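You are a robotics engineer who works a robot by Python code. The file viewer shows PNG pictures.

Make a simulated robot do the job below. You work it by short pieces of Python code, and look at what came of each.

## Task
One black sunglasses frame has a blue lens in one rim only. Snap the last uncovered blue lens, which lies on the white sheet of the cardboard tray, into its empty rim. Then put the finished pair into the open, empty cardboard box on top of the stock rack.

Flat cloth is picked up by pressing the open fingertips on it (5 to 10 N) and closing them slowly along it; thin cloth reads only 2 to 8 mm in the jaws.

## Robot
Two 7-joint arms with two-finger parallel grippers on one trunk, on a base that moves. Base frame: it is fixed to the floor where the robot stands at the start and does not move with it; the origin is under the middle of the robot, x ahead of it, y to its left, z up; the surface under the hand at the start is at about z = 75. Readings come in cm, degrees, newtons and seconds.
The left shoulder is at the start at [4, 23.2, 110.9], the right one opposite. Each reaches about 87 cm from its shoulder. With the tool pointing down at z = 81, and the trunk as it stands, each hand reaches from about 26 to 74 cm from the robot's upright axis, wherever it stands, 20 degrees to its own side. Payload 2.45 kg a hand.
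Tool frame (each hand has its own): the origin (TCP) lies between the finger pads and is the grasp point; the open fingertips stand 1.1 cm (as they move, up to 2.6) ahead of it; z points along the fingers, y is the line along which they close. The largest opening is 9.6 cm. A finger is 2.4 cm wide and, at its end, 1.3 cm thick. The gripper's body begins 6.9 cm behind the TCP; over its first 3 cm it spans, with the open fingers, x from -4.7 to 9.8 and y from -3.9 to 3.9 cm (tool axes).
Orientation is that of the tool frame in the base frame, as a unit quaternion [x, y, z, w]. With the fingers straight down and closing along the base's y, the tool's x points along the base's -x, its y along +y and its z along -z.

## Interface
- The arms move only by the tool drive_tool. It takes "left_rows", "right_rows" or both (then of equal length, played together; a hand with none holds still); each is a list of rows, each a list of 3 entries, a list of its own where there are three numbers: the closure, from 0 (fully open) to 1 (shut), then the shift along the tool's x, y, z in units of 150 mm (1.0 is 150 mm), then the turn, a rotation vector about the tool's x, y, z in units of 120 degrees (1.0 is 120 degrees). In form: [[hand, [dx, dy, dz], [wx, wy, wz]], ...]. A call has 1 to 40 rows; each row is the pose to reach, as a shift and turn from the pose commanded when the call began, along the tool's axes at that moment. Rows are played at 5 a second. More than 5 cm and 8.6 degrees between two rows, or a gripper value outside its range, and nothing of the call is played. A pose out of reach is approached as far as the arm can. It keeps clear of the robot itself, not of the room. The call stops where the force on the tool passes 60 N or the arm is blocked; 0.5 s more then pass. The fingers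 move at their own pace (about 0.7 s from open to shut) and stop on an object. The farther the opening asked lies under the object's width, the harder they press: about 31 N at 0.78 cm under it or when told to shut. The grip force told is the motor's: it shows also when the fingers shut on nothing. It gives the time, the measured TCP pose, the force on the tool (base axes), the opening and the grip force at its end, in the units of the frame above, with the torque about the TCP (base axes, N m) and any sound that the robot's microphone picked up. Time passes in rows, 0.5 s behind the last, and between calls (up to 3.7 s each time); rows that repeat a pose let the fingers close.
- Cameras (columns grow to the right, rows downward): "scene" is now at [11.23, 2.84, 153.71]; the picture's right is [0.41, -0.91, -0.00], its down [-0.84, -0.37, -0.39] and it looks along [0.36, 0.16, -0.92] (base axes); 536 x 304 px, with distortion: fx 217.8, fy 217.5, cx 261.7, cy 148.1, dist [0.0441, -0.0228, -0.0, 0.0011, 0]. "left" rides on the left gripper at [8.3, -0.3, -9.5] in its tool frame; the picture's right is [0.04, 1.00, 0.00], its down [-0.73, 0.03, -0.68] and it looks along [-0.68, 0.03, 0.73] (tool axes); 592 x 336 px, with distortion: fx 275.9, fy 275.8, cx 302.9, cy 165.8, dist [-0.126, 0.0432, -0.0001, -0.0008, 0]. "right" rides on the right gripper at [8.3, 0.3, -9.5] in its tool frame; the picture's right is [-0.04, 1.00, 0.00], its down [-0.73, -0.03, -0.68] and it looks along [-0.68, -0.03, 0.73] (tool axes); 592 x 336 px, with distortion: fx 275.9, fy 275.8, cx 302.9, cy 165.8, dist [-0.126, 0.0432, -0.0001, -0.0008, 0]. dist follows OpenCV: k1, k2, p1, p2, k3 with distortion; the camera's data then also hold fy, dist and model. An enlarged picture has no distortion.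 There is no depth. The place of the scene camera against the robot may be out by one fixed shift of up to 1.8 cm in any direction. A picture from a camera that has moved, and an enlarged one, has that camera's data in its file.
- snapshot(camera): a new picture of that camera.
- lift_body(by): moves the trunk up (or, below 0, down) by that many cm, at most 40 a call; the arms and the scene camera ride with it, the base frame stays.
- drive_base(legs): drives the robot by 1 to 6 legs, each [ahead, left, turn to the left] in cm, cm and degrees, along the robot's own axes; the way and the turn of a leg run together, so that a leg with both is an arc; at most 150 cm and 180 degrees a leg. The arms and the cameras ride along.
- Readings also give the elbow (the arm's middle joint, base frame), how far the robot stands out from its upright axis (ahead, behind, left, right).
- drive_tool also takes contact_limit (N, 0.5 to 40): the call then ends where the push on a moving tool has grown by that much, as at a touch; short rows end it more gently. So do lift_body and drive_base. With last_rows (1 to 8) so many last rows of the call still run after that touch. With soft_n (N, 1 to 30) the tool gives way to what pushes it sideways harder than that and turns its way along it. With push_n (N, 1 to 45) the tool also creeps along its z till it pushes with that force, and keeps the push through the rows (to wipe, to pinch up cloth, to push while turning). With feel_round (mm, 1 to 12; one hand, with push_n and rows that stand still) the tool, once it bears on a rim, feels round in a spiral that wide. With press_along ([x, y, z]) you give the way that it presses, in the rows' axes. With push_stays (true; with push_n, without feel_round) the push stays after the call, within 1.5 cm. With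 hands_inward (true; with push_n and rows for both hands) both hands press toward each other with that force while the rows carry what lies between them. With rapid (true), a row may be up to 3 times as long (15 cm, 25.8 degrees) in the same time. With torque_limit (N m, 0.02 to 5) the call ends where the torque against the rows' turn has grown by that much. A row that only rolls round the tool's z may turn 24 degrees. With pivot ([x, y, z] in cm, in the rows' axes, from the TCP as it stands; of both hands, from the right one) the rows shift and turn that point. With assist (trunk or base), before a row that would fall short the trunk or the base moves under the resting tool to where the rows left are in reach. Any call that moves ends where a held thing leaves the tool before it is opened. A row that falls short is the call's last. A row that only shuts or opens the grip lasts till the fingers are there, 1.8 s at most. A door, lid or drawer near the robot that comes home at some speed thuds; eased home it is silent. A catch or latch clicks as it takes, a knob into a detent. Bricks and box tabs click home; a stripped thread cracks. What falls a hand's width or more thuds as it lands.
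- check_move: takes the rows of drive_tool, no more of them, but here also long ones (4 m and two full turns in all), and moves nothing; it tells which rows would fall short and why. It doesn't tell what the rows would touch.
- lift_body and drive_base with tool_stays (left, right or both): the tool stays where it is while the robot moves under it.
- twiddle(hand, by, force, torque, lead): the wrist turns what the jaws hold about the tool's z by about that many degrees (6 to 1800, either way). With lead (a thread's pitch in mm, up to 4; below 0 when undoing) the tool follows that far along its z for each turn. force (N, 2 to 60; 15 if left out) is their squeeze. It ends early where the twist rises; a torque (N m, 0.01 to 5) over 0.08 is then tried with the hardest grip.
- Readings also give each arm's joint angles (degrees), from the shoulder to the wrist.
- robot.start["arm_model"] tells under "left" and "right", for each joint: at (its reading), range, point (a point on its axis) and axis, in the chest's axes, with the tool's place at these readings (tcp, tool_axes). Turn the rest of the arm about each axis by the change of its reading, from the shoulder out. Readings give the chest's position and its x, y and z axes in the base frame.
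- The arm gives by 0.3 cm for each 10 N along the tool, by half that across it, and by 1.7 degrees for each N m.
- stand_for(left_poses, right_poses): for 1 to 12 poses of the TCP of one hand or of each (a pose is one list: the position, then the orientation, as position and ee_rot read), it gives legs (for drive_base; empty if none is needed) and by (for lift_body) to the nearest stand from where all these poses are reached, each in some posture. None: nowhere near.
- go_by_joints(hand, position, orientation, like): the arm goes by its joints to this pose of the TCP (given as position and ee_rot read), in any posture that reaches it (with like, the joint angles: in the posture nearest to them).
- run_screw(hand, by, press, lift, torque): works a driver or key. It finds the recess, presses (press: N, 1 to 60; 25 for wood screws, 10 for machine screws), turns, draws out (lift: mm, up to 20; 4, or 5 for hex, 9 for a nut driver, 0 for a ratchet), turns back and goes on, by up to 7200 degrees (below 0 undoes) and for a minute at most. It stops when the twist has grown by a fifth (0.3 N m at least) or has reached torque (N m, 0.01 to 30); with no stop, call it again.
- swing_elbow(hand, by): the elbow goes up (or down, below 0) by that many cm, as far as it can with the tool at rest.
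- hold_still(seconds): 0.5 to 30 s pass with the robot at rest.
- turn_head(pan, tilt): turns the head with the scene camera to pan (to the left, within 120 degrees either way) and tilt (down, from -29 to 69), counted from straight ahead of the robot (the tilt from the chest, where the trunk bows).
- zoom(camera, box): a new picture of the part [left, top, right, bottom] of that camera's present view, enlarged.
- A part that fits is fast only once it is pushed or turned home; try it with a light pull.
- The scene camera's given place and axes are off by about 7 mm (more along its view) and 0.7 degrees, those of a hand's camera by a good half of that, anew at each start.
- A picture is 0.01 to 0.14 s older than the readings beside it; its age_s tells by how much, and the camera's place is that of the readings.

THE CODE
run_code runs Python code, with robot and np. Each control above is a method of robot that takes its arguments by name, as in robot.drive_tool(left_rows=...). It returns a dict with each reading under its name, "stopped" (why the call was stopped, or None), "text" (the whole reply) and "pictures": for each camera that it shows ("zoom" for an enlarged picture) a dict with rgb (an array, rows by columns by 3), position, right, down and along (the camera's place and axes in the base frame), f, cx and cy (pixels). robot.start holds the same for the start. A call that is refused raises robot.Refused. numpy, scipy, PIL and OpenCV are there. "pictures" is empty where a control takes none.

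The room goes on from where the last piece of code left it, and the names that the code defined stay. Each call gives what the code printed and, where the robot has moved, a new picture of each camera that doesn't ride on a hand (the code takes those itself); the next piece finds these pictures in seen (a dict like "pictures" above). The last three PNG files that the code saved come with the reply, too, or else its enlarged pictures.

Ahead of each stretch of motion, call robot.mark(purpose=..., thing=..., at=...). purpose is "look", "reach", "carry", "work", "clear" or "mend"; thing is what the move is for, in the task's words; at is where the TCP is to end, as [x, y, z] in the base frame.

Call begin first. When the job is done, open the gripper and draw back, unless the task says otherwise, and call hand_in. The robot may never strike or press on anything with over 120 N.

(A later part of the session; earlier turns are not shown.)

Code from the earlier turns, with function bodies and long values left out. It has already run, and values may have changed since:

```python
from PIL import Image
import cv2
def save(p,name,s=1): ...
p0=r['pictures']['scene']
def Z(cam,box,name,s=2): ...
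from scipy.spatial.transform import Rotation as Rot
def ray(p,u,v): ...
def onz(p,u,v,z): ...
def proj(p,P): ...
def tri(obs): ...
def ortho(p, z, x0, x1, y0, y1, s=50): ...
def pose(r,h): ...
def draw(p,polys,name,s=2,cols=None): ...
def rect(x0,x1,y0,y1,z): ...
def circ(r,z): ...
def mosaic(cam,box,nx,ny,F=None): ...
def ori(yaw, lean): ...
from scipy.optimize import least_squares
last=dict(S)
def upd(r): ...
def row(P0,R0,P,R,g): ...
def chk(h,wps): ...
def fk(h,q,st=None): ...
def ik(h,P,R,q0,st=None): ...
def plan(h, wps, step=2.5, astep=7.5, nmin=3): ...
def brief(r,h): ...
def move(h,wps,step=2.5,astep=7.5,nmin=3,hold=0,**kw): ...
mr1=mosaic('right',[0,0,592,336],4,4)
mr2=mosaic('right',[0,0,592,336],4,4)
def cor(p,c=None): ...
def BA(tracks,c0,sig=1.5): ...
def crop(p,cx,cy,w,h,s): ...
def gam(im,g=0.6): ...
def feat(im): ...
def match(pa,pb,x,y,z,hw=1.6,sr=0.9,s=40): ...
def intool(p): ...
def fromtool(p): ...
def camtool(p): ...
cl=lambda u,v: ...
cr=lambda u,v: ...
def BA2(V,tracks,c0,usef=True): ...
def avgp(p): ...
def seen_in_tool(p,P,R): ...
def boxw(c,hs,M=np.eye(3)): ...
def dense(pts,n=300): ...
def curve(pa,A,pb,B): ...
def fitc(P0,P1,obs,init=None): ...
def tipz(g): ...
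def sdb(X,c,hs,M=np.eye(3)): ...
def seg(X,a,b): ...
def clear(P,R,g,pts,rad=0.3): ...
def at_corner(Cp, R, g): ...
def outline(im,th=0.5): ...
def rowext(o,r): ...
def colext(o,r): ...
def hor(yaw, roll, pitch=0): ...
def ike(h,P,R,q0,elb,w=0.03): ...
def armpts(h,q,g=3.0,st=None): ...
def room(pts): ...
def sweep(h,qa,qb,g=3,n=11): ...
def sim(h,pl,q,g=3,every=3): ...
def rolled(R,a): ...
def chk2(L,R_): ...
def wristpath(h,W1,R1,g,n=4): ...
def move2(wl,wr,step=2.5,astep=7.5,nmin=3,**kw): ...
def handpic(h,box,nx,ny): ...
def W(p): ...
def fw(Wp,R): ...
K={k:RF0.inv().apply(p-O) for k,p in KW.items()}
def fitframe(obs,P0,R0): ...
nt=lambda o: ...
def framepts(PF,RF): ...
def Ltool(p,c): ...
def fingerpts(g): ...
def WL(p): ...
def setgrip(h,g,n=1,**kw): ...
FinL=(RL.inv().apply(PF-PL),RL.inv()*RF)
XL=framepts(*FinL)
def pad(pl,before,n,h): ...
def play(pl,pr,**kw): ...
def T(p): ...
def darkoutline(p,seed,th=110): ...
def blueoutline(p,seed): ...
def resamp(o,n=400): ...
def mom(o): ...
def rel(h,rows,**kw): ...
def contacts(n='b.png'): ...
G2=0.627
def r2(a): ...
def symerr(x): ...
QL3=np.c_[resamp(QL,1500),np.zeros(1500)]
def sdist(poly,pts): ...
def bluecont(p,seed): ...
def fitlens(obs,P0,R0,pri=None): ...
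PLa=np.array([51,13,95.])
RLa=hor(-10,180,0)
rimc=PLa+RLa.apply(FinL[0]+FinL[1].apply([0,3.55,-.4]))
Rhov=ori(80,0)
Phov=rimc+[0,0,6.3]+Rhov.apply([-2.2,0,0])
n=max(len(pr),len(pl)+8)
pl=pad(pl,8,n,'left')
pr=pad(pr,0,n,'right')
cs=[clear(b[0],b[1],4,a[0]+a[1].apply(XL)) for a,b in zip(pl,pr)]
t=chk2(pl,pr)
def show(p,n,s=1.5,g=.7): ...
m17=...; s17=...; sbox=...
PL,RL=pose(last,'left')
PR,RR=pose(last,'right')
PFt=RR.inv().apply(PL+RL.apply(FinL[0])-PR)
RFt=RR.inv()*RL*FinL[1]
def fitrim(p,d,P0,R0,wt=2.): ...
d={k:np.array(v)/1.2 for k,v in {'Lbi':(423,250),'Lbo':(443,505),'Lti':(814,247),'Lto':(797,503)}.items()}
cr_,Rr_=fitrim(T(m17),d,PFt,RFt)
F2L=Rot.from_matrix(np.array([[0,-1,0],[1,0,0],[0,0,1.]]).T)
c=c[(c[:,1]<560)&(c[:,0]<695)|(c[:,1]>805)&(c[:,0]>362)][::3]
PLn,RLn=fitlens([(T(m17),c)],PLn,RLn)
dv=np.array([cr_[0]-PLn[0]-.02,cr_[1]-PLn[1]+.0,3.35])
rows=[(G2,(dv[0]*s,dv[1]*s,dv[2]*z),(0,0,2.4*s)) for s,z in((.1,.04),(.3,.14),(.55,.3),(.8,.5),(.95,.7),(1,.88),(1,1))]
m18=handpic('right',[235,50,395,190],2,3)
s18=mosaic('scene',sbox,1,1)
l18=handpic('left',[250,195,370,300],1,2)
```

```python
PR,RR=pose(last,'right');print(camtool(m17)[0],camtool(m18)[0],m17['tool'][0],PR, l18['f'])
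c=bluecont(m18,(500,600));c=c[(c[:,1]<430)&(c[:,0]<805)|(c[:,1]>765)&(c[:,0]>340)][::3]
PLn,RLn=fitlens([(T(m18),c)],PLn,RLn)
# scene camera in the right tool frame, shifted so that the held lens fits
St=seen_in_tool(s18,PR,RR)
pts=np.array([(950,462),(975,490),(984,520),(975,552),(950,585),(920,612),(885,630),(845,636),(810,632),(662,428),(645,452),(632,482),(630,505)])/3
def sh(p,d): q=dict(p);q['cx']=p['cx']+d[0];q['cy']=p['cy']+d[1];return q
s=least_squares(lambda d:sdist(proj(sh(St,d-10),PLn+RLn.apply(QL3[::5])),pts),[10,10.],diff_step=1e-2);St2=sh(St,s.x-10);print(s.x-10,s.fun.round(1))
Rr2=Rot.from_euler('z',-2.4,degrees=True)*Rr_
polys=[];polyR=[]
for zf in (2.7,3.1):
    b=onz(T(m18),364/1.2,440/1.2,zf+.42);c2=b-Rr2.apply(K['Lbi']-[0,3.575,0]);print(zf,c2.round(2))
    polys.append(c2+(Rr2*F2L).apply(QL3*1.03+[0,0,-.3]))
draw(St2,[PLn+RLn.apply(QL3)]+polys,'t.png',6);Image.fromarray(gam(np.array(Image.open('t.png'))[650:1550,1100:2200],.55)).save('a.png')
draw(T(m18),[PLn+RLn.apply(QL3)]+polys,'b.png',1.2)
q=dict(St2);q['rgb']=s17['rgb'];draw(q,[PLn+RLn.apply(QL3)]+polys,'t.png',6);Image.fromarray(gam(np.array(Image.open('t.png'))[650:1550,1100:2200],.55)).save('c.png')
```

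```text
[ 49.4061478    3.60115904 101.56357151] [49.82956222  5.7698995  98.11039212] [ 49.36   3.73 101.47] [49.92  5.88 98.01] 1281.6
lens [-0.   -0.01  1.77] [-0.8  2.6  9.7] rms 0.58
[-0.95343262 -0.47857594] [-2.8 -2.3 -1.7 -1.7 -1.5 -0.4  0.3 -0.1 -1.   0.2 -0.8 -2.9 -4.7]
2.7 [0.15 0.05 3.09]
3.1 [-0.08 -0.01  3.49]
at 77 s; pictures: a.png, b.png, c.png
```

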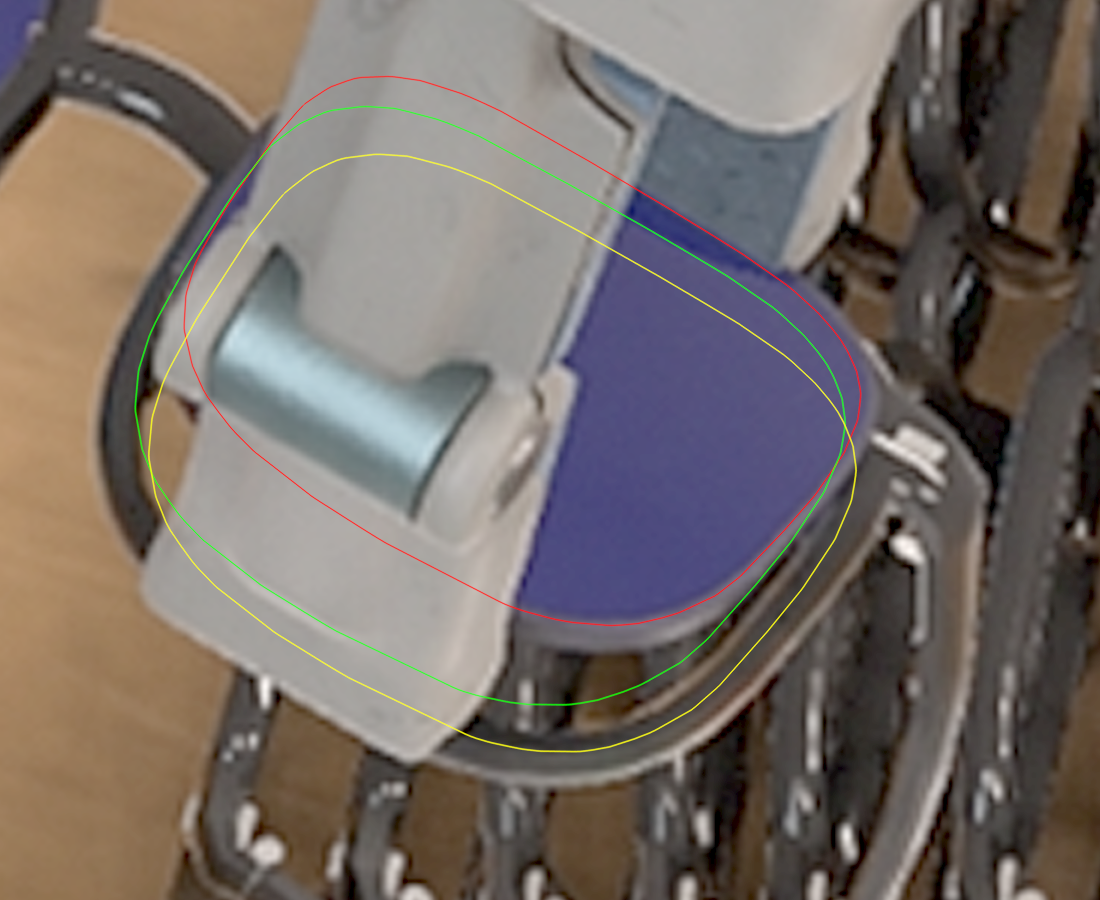

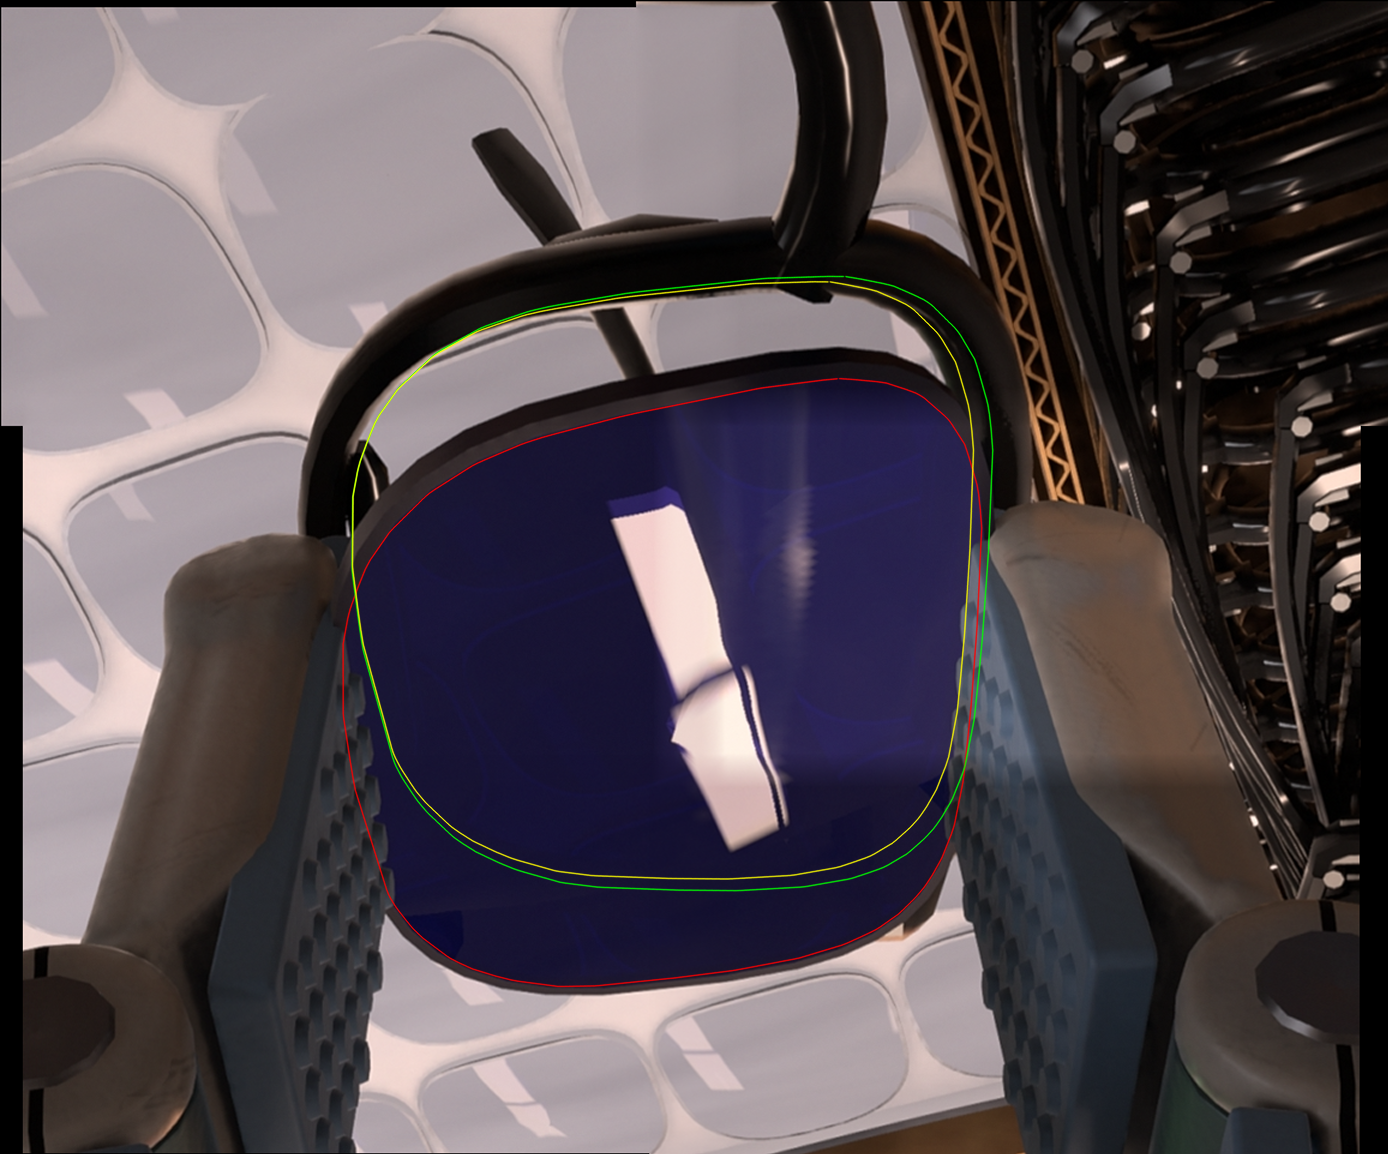

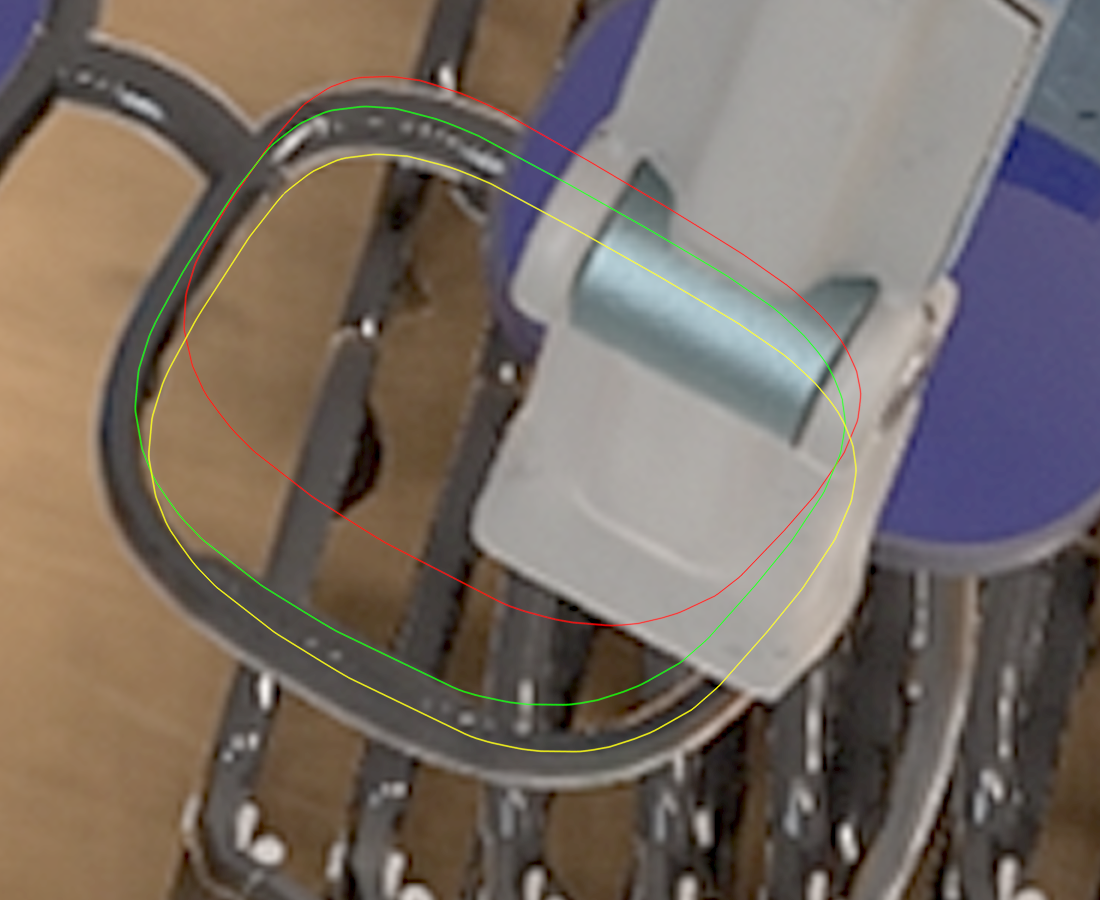

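```python
r=rel('right',[(G2,(0,0,.1)),(G2,(0,0,.18)),(G2,(0,0,.24))])
l19=handpic('left',[250,195,370,300],1,2)
r=setgrip('right',0.45)
m20=handpic('right',[235,50,395,190],2,3);show(m20,'a.png',1.2)
s20=mosaic('scene',sbox,1,1);show(s20,'b.png',3)
l20=handpic('left',[250,195,370,300],1,2);show({'rgb':np.hstack([l19['rgb'],l20['rgb']])},'c.png',1.5)
```

```text
stopped: None | t 77.8 | P [50.03, 5.91, 97.95] q [0.78, 0.626, -0.004, 0.002] | F [-0.2, 0.6, -0.7] T [0.03, -0.01, -0.03] | gap 3.94 13.0 | J [91.2, 5.0, -93.0, 77.2, -89.8, 87.4, -5.4] elb [37.03, -23.27, 120.55]
   right joints allow a turn about the tool's z of : [180.0, -160.0]
stopped: None | t 78.4 | P [49.98, 5.9, 98.0] q [0.78, 0.625, -0.004, 0.002] | F [-0.1, -0.4, 0.2] T [-0.02, 0.0, 0.01] | gap 5.27 0.0 | J [91.3, 5.1, -93.0, 77.3, -89.7, 87.4, -5.3] elb [36.94, -23.31, 120.67]
   left_mean force : [0.27, -0.02, -0.42]
   right_mean force : [-0.1, 0.13, -0.19]
   right joints allow a turn about the tool's z of : [180.0, -160.0]
at 78 s; pictures: scene, a.png, b.png, c.png
```

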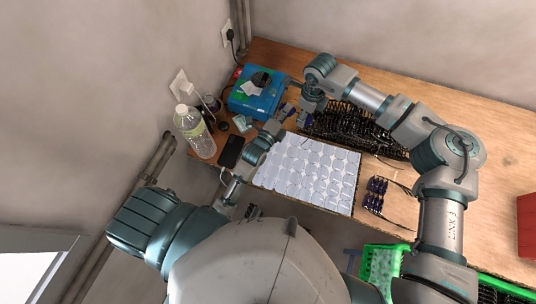

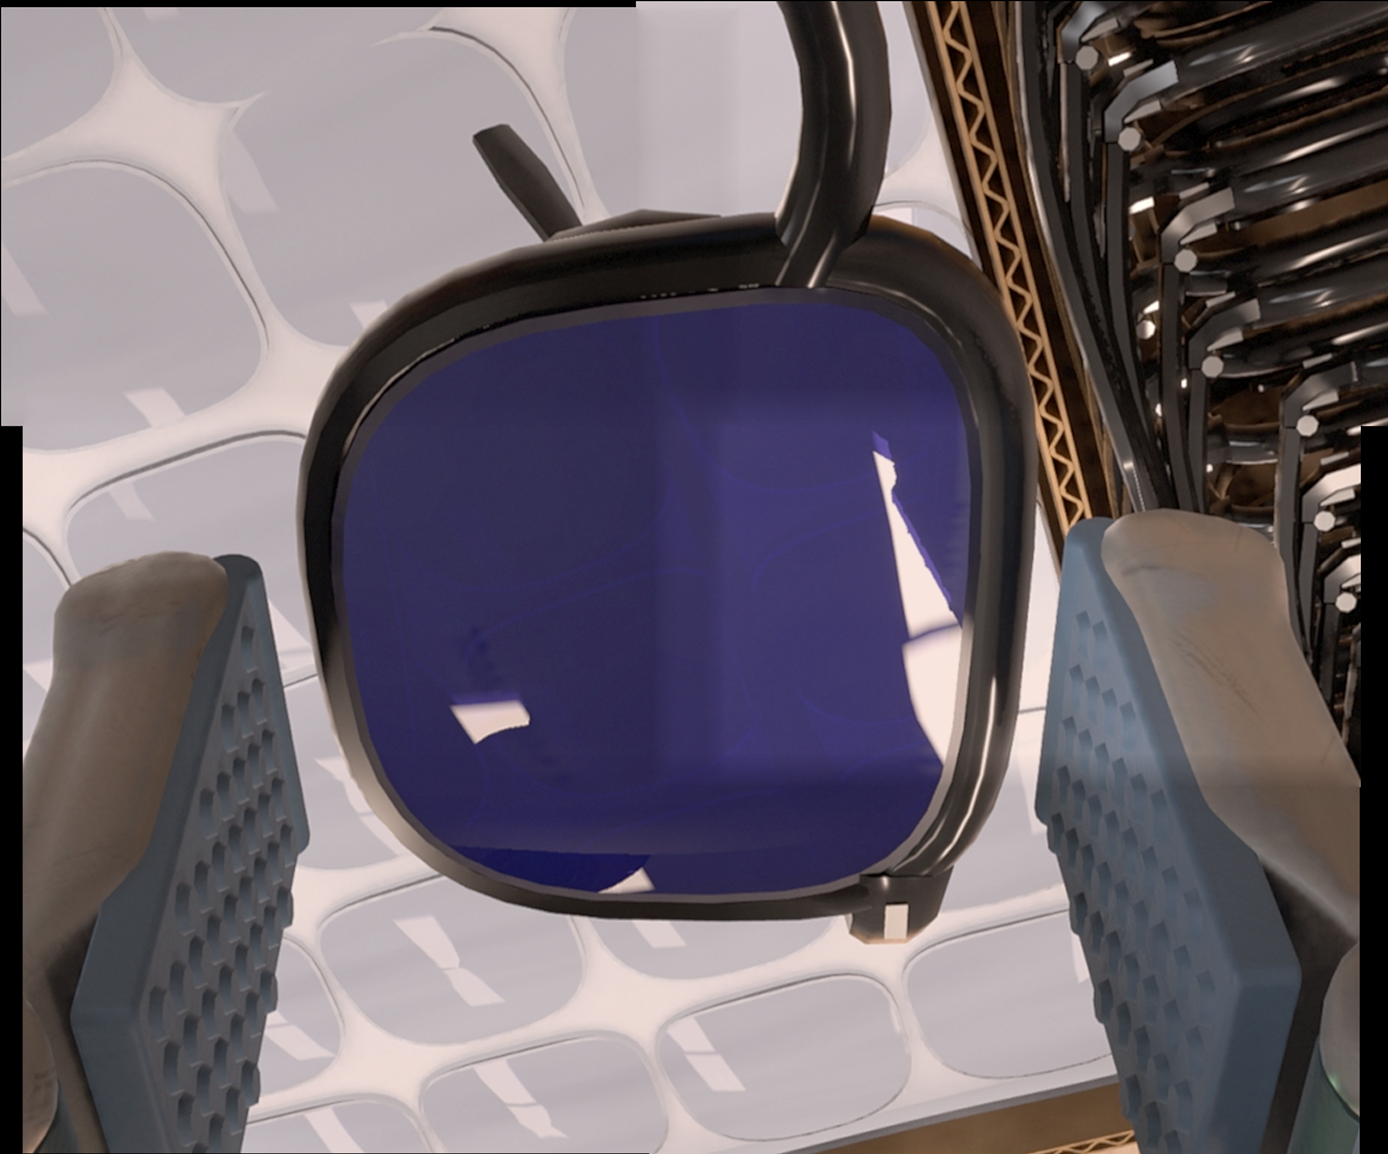

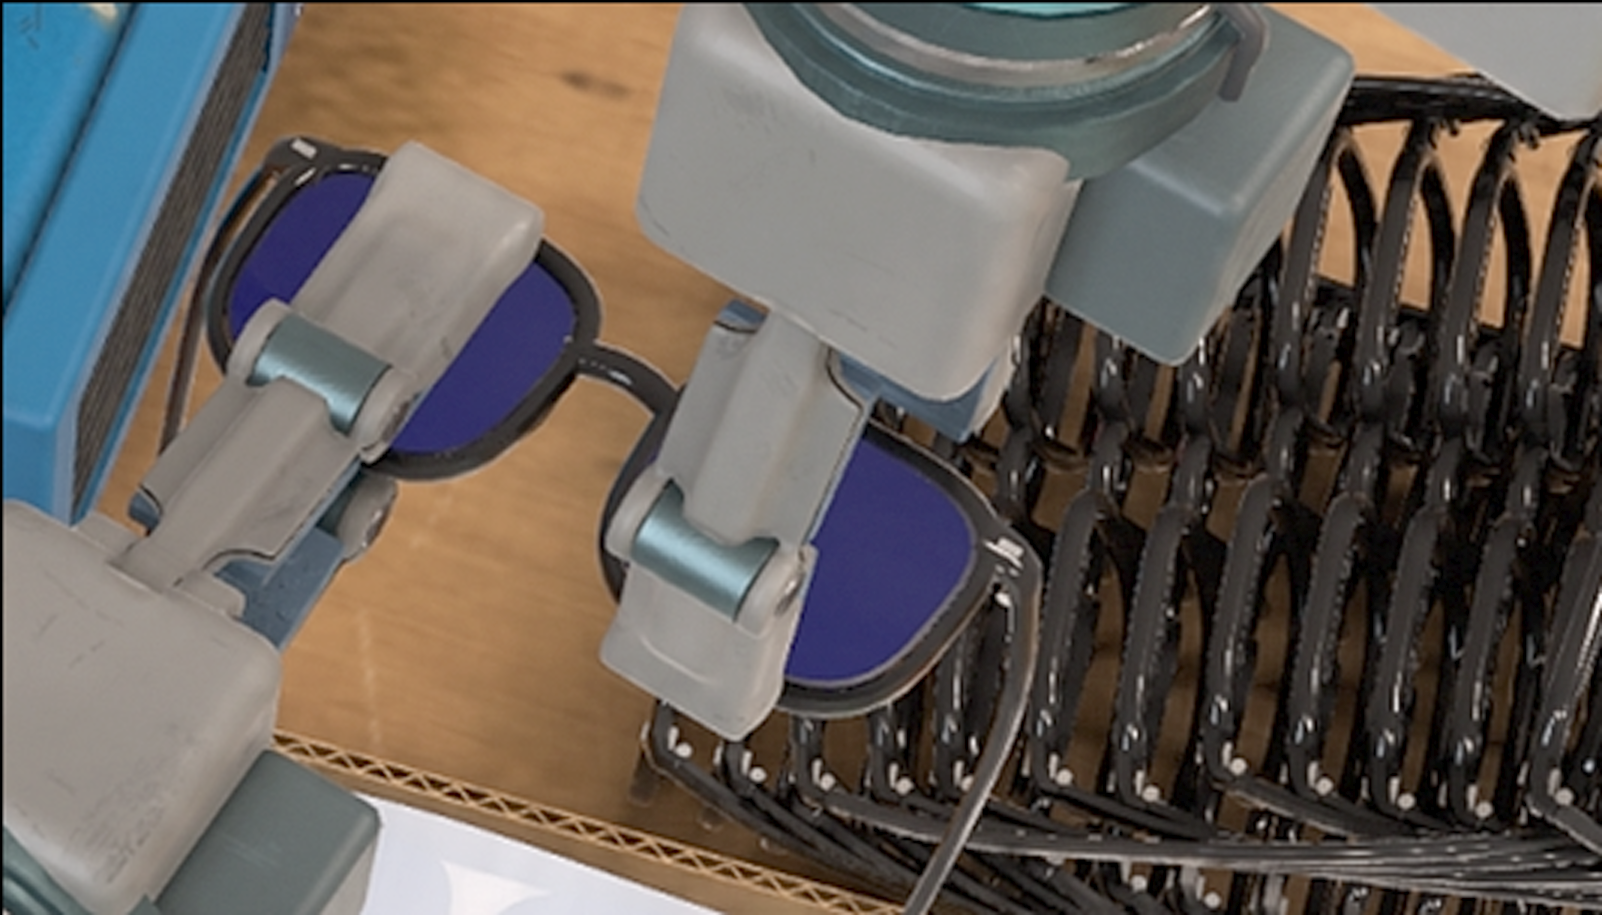

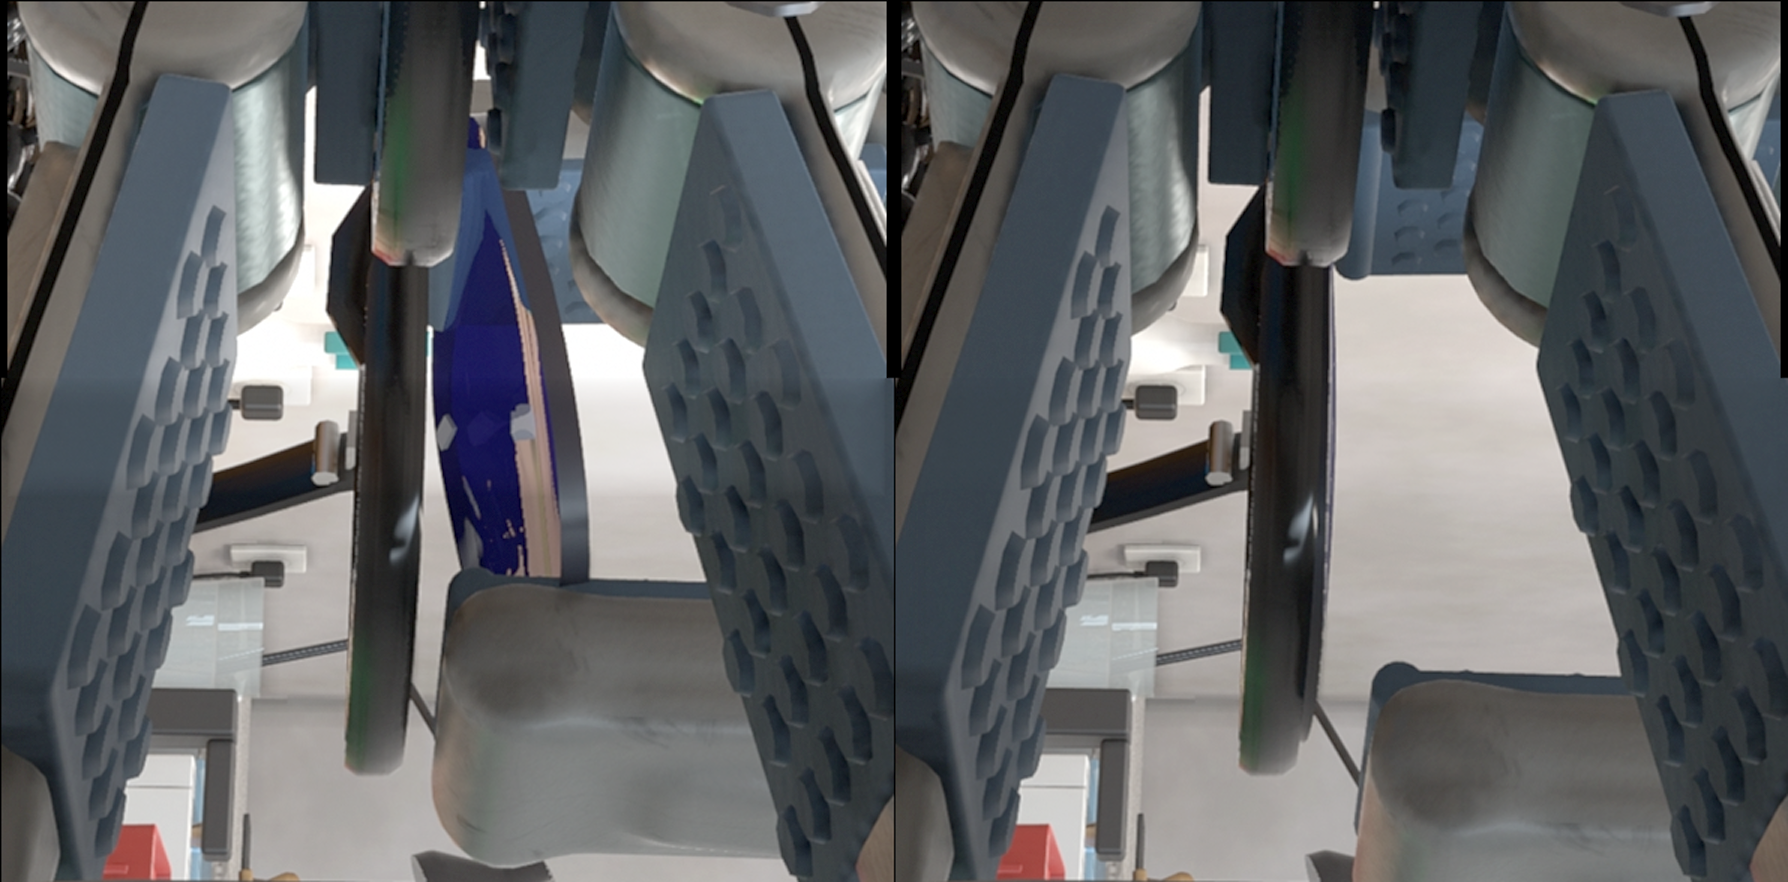

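```python
robot.mark(purpose='work',thing='blue lens into the empty rim',at=[50,5.9,97.5])
r=rel('right',[(.45,(0,0,-.35)),(.6,(0,0,-.7)),(.8,(0,0,-.8)),(1,(0,0,-.7)),(1,(0,0,-.4))])
r=rel('right',[(1,(0,0,z)) for z in np.arange(.1,1.75,.1)],contact_limit=10)
print(r['text'])
m21=handpic('right',[235,50,395,190],2,3);show(m21,'a.png',1.0)
l21=handpic('left',[250,195,370,300],1,2);show({'rgb':np.hstack([l20['rgb'],l21['rgb']])},'c.png',1.5)
```

```text
stopped: None | t 79.7 | P [49.9, 5.93, 98.26] q [0.78, 0.626, -0.004, 0.003] | F [-0.5, -0.1, 0.7] T [-0.02, 0.01, -0.01] | gap 0.02 24.2 | J [91.6, 5.0, -92.8, 77.3, -89.6, 87.6, -5.3] elb [37.05, -23.14, 120.53]
   right joints allow a turn about the tool's z of : [180.0, -160.0]
stopped: stopped in row 17 (right hand): the force on the tool changed by as much as was asked; the commanded pose now lies on the row's line, as far along as the tool got | t 83.5 | P [49.88, 5.86, 97.43] q [0.78, 0.625, -0.001, 0.002] | F [0.8, 0.7, 2.3] T [0.01, -0.03, 0.0] | gap 0.02 25.1 | J [90.8, 5.2, -93.3, 77.6, -90.4, 86.8, -5.1] elb [37.1, -23.12, 120.17]
   right joints allow a turn about the tool's z of : [170.0, -160.0]
   heard : snap
   stopped in row 17 (right hand) : the force on the tool changed by as much as was asked; the commanded pose now lies on the row's line, as far along as the tool got
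t: 83.5
left_position: [51.04, 13.01, 94.85]
left_ee_rot: [0.547, 0.448, 0.461, 0.536]
left_wrist_force: [-0.4, 0.3, -2.9]
left_torque: [0.2, 0.01, -0.02]
left_finger_gap: 0.57
left_grasp_force: 31.3
left_joint angles: [-7.5, -1.8, -10.9, 119.5, -1.3, -20.8, -93.7]
left_elbow: [-0.05, 21.8, 86.5]
right_position: [49.88, 5.86, 97.43]
right_ee_rot: [0.78, 0.625, -0.001, 0.002]
right_wrist_force: [0.8, 0.7, 2.3]
right_torque: [0.01, -0.03, 0.0]
right_finger_gap: 0.02
right_grasp_force: 25.1
right_joint angles: [90.8, 5.2, -93.3, 77.6, -90.4, 86.8, -5.1]
right_elbow: [37.1, -23.12, 120.17]
right joints allow a turn about the tool's z of: [170.0, -160.0]
trunk travel left (down, up): [-37.7, 19.0]
robot x, y, heading: [0.13, 0.29, -0.0]
stands out: [54.6, 27.6, 29.1, 30.0]
chest position: [0.91, 0.08, 120.89]
chest axes: [[0.9995, 0.0, -0.0311], [0.0, 1.0, -0.0007], [0.0311, 0.0007, 0.9995]]
head pan, tilt: [24.0, 66.5]
heard: snap
stopped in row 17 (right hand): the force on the tool changed by as much as was asked; the commanded pose now lies on the row's line, as far along as the tool got
at 84 s; pictures: scene, a.png, c.png
```

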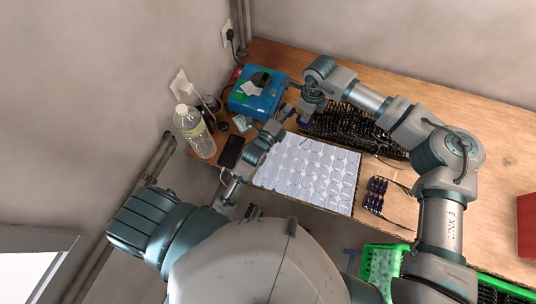

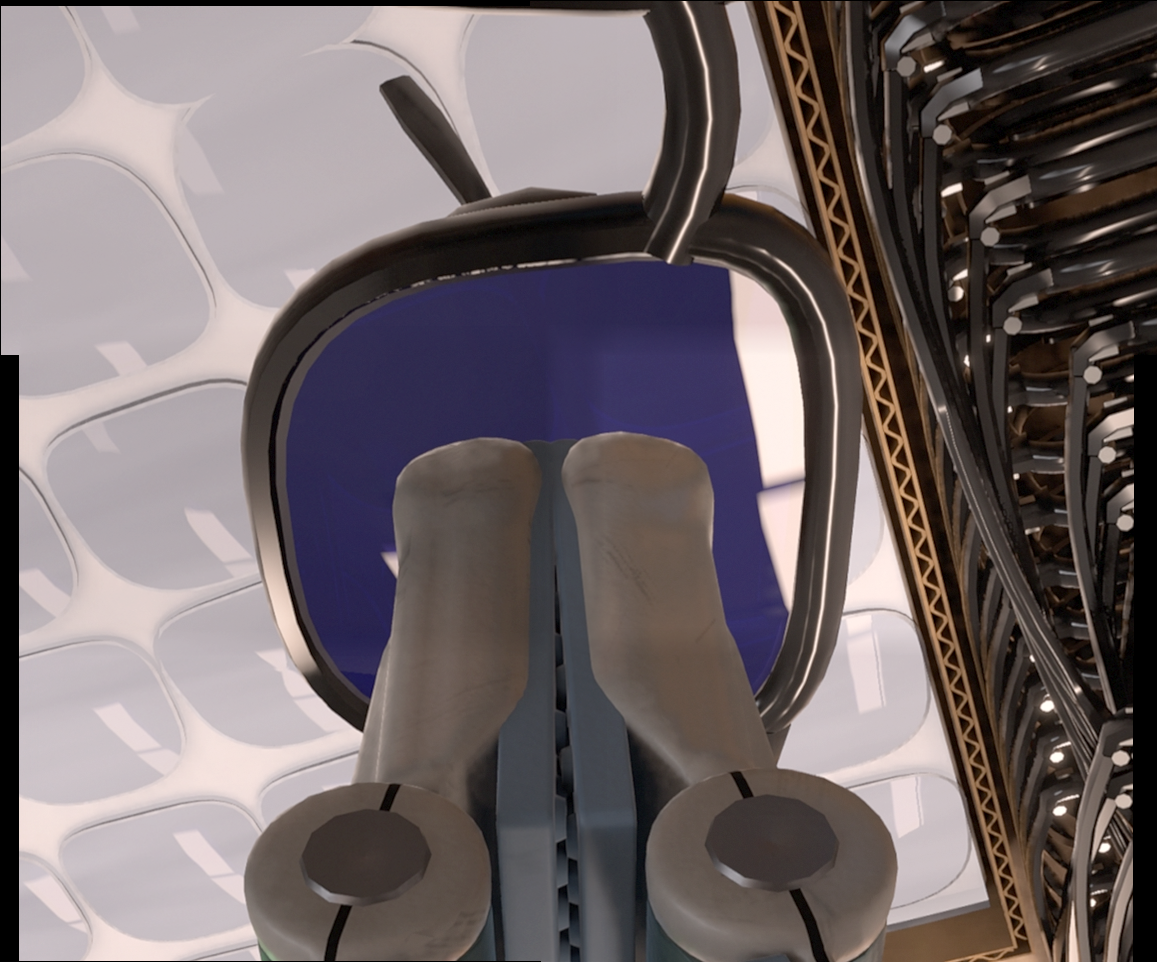

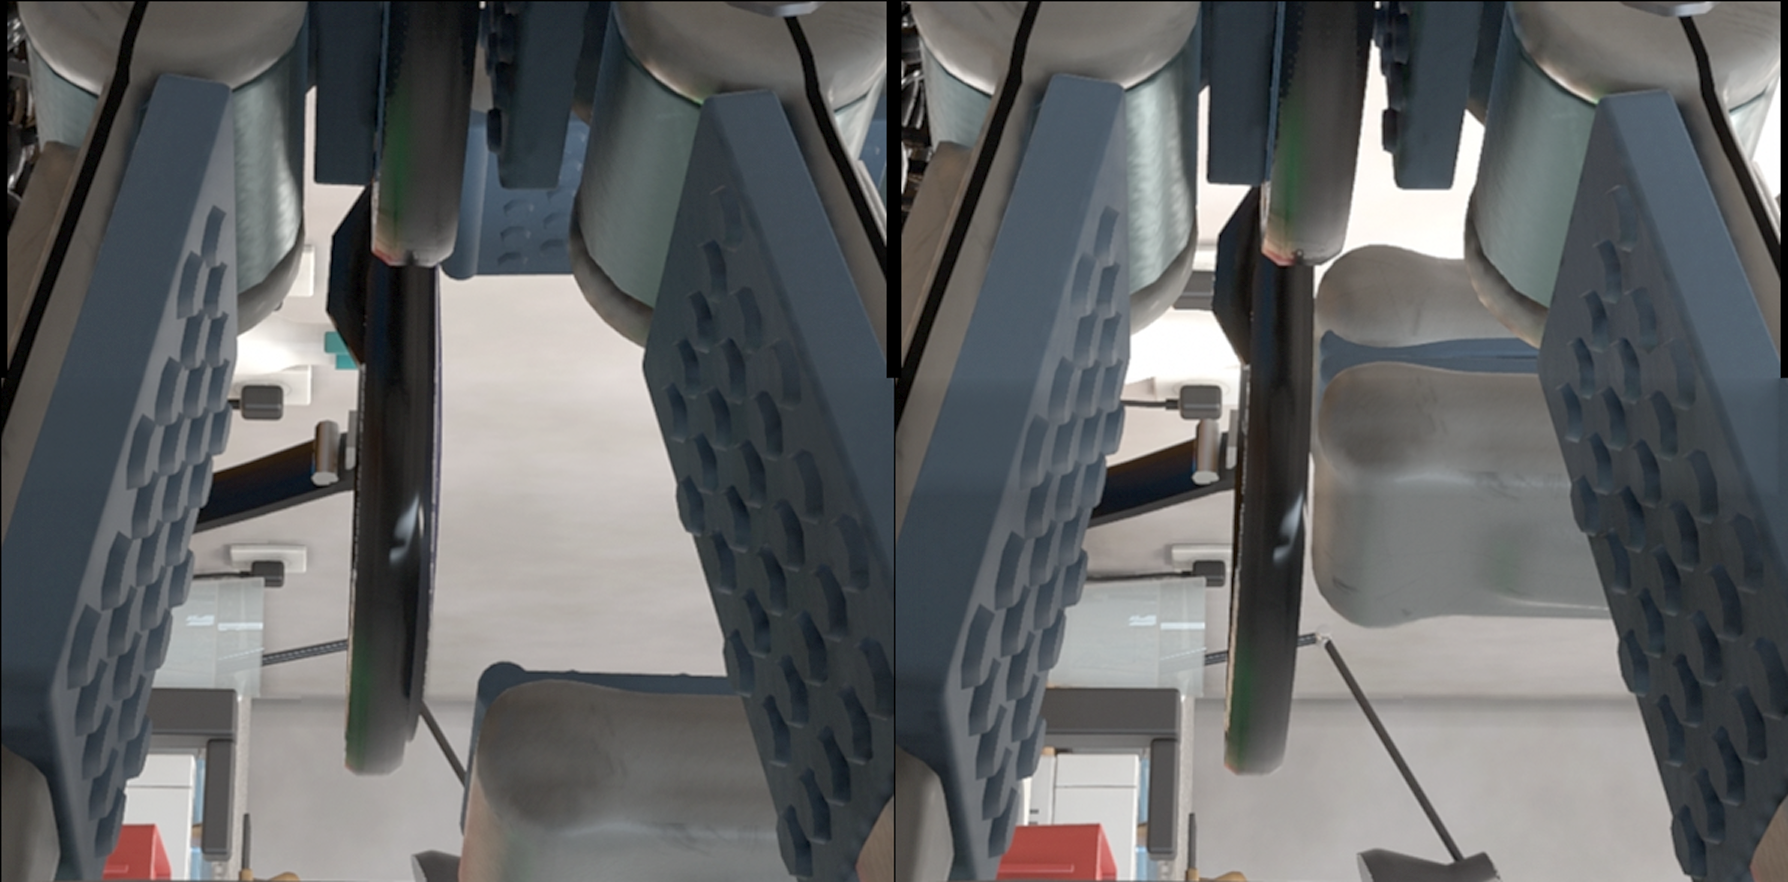

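```python
robot.mark(purpose='clear',thing='finished pair',at=[49.7,4.5,102])
r=rel('right',[(1,(-1.2*s,0,-4.5*z)) for s,z in((0,.1),(.1,.3),(.4,.6),(.8,.87),(1,1))])
m22=handpic('right',[220,0,410,150],2,2);show(m22,'a.png',1.2)
s22=mosaic('scene',sbox,1,1);show(s22,'b.png',3)
l22=handpic('left',[250,195,370,300],1,2)
robot.mark(purpose='look',thing='stock rack',at=list(last['left_position']))
r=upd(robot.turn_head(pan=-105,tilt=25))
sA=mosaic('scene',[0,0,536,304],3,3);save(sA,'c.png',1)
```

```text
stopped: None | t 85.0 | P [49.75, 4.81, 101.72] q [0.78, 0.626, -0.003, 0.003] | F [0.6, 0.9, -0.2] T [0.04, -0.02, 0.06] | gap 0.02 24.7 | J [94.4, 7.1, -90.8, 79.9, -87.4, 90.3, -4.8] elb [37.05, -24.53, 122.54]
   right joints allow a turn about the tool's z of : [180.0, -160.0]
at 87 s; pictures: scene, a.png, b.png, c.png
```

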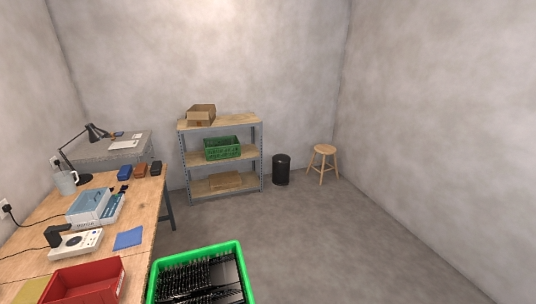

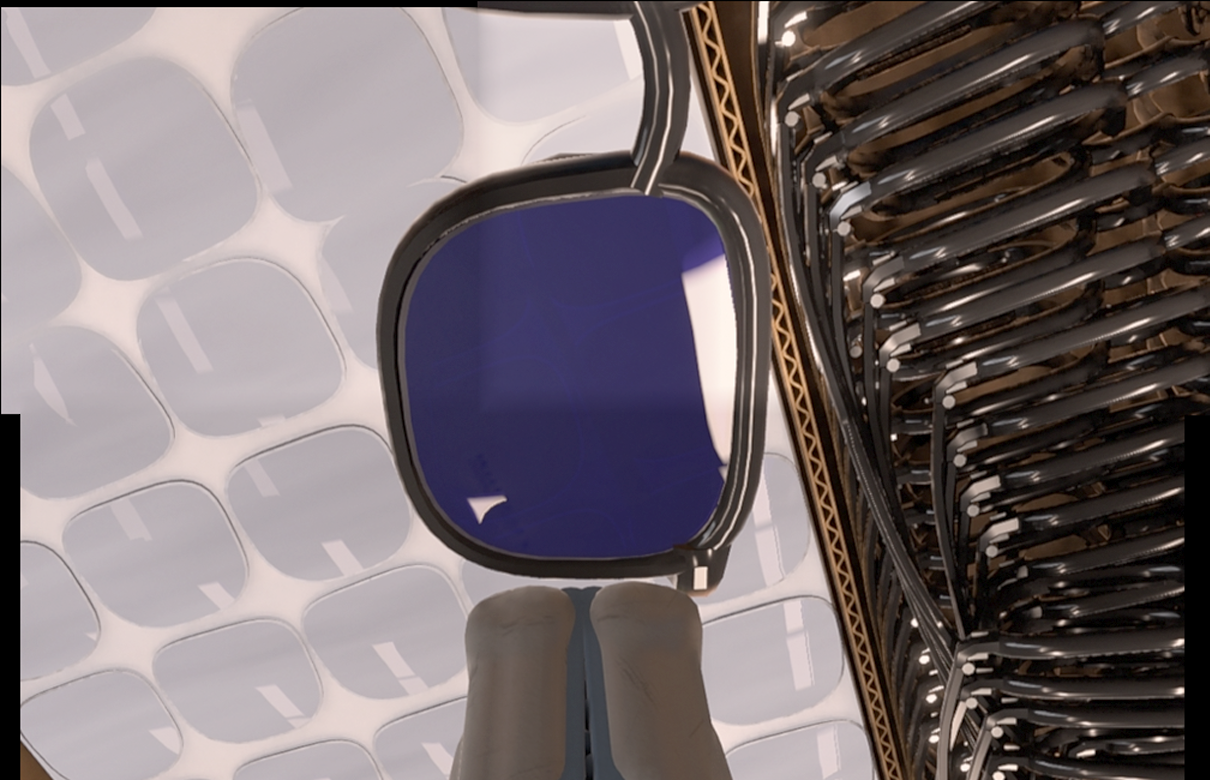

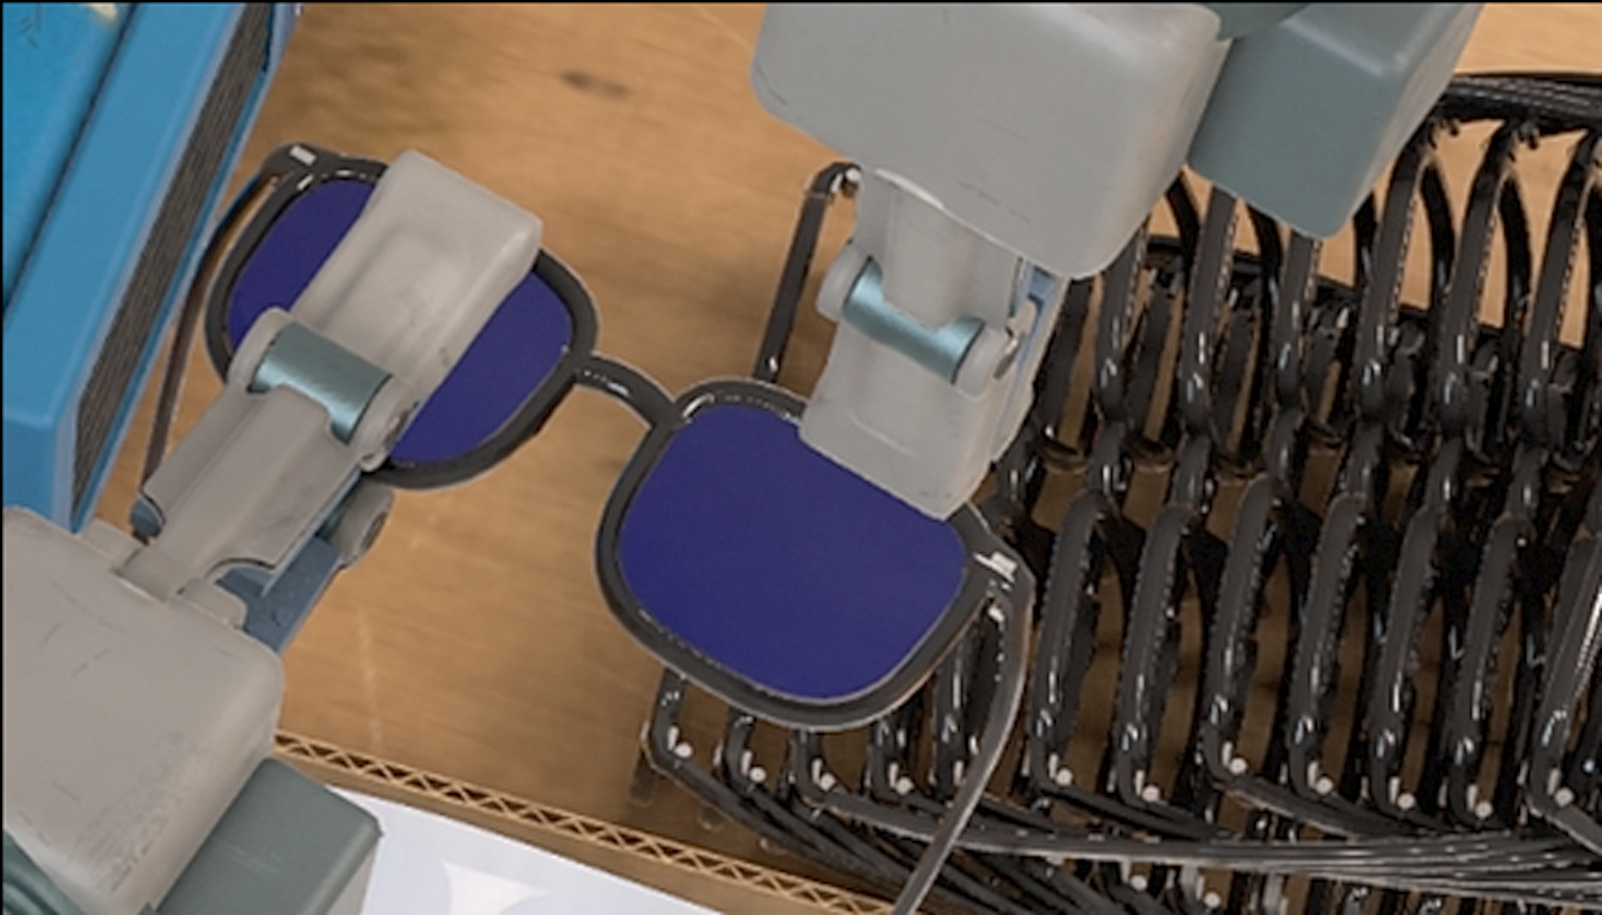

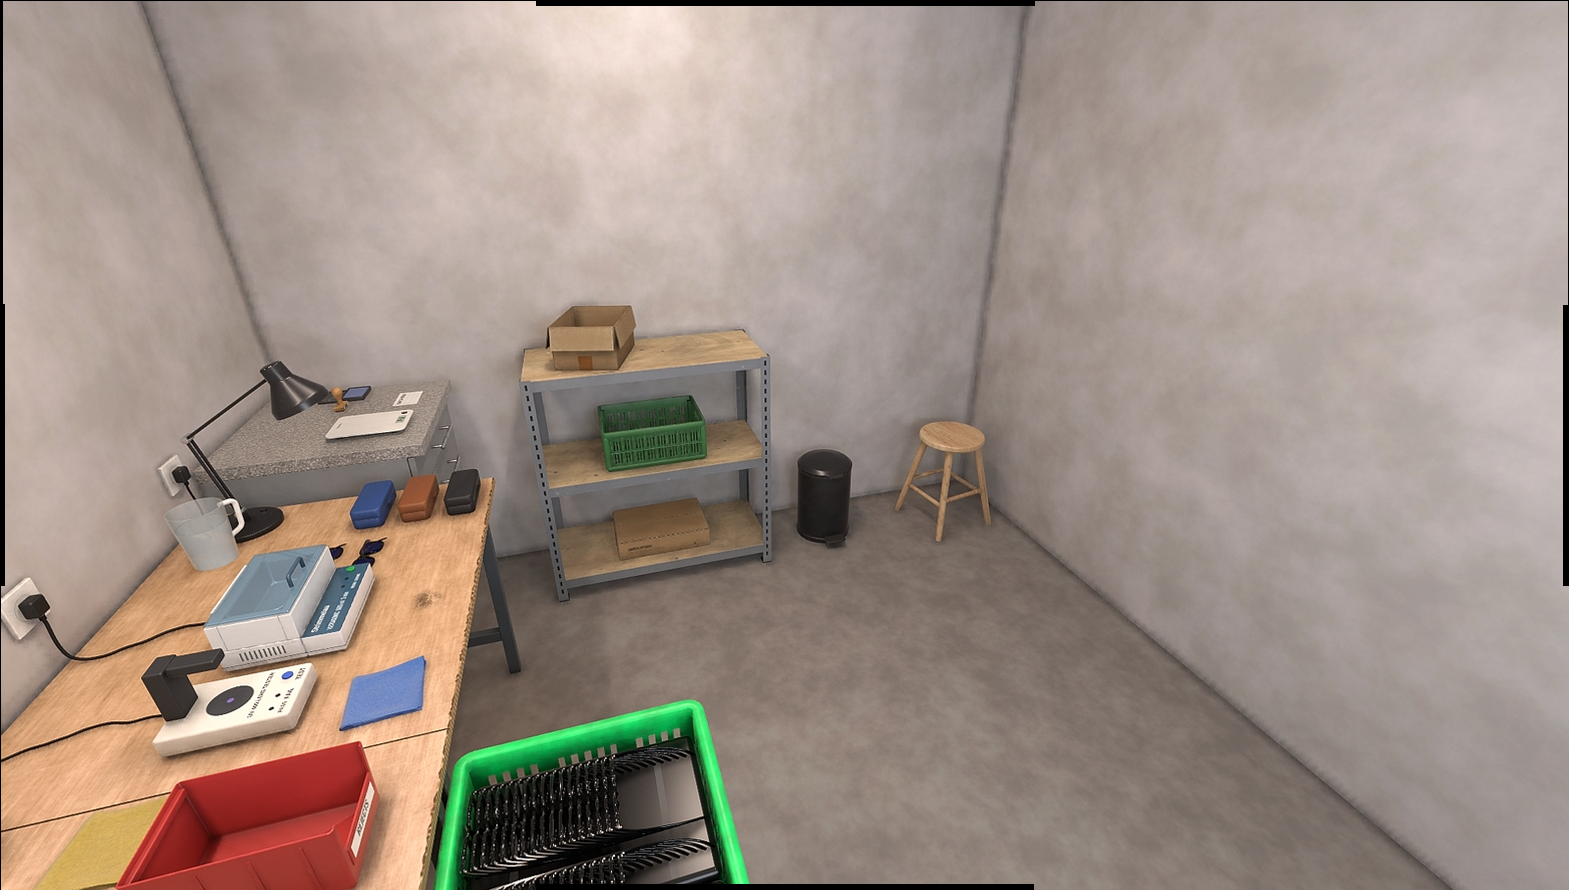

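```python
SA=sA;print(SA['position'],SA['along'])
for n,uv,z in [('rack FL foot',(563,601),0),('rack FR foot',(767,561),0),('corner',(975,480),0),('wall',(1440,885),0),('wall2',(1200,672),0),('backwall',(520,555),0),('table leg',(516,672),0),('table corner',(494,478),75),('table edge',(425,885),75),('bin',(825,546),0),('stool',(939,541),0)]:
    print(n,onz(SA,*uv,z).round())
def atx(p,u,v,axis,val):
    o,d=ray(p,u,v);return o+d*(val-o[axis])/d[axis]
yF=onz(SA,563,601,0)[1];print('rack top',atx(SA,521,381,1,yF),atx(SA,768,355,1,yF))
zt=atx(SA,521,381,1,yF)[2]
for uv in[(556,369),(617,369),(634,345),(524,350),(744,331)]: print(uv,onz(SA,*uv,zt).round())
print('box top',atx(SA,549,326,1,onz(SA,556,369,zt)[1]))
for z in(55,65,72): print('crate',z,onz(SA,700,702,z).round(),onz(SA,455,760,z).round(),onz(W(mr1),212/.6,650/.6,z).round(),onz(p0,418,257,z).round())
print(tri([(W(mr1),358/.6,461/.6),(W(mr2),1443/.8,868/.8)]),onz(p0,347,257,0),onz(p0,372,255,45))
zb=Z('scene',[170,95,230,135],'a.png',2)
m23=handpic('right',[0,0,592,336],2,2);show(m23,'b.png',1.2)
```

```text
[ -2.69 -11.09 170.76] [-0.2373 -0.8749 -0.4222]
rack FL foot [  24. -231.    0.]
rack FR foot [ -63. -235.    0.]
corner [-194. -278.    0.]
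wall [-193.  -61.    0.]
wall2 [-195. -133.    0.]
backwall [  43. -268.    0.]
table leg [  39. -196.    0.]
table corner [  34. -200.   75.]
table edge [ 30. -76.  75.]
bin [ -92. -240.    0.]
stool [-145. -230.    0.]
rack top [  25.38909071 -230.73649816   95.09336335] [ -62.22726308 -230.73649816   97.27453205]
(556, 369) [  14. -241.   95.]
(617, 369) [  -7. -235.   95.]
(634, 345) [ -15. -263.   95.]
(524, 350) [  27. -267.   95.]
(744, 331) [ -63. -272.   95.]
box top [  14.46806433 -240.71221879  110.95384237]
crate 55 [ -15. -116.   55.] [  36. -114.   55.] [-39. -69.  55.] [ 32. -56.  55.]
crate 65 [ -14. -107.   65.] [  32. -105.   65.] [-24. -54.  65.] [ 30. -50.  65.]
crate 72 [ -14. -101.   72.] [ 30. -99.  72.] [-13. -44.  72.] [ 28. -46.  72.]
(array([-12.91, -44.14,  41.46]), [0.23, 0.23]) [ 25.36603287 -48.76474797   0.        ] [ 26.56035352 -43.40962526  45.        ]
(306, 536, 3) {'f': 1668.5, 'cx': 738.2, 'cy': 406.1}
at 87 s; pictures: a.png, b.png
```

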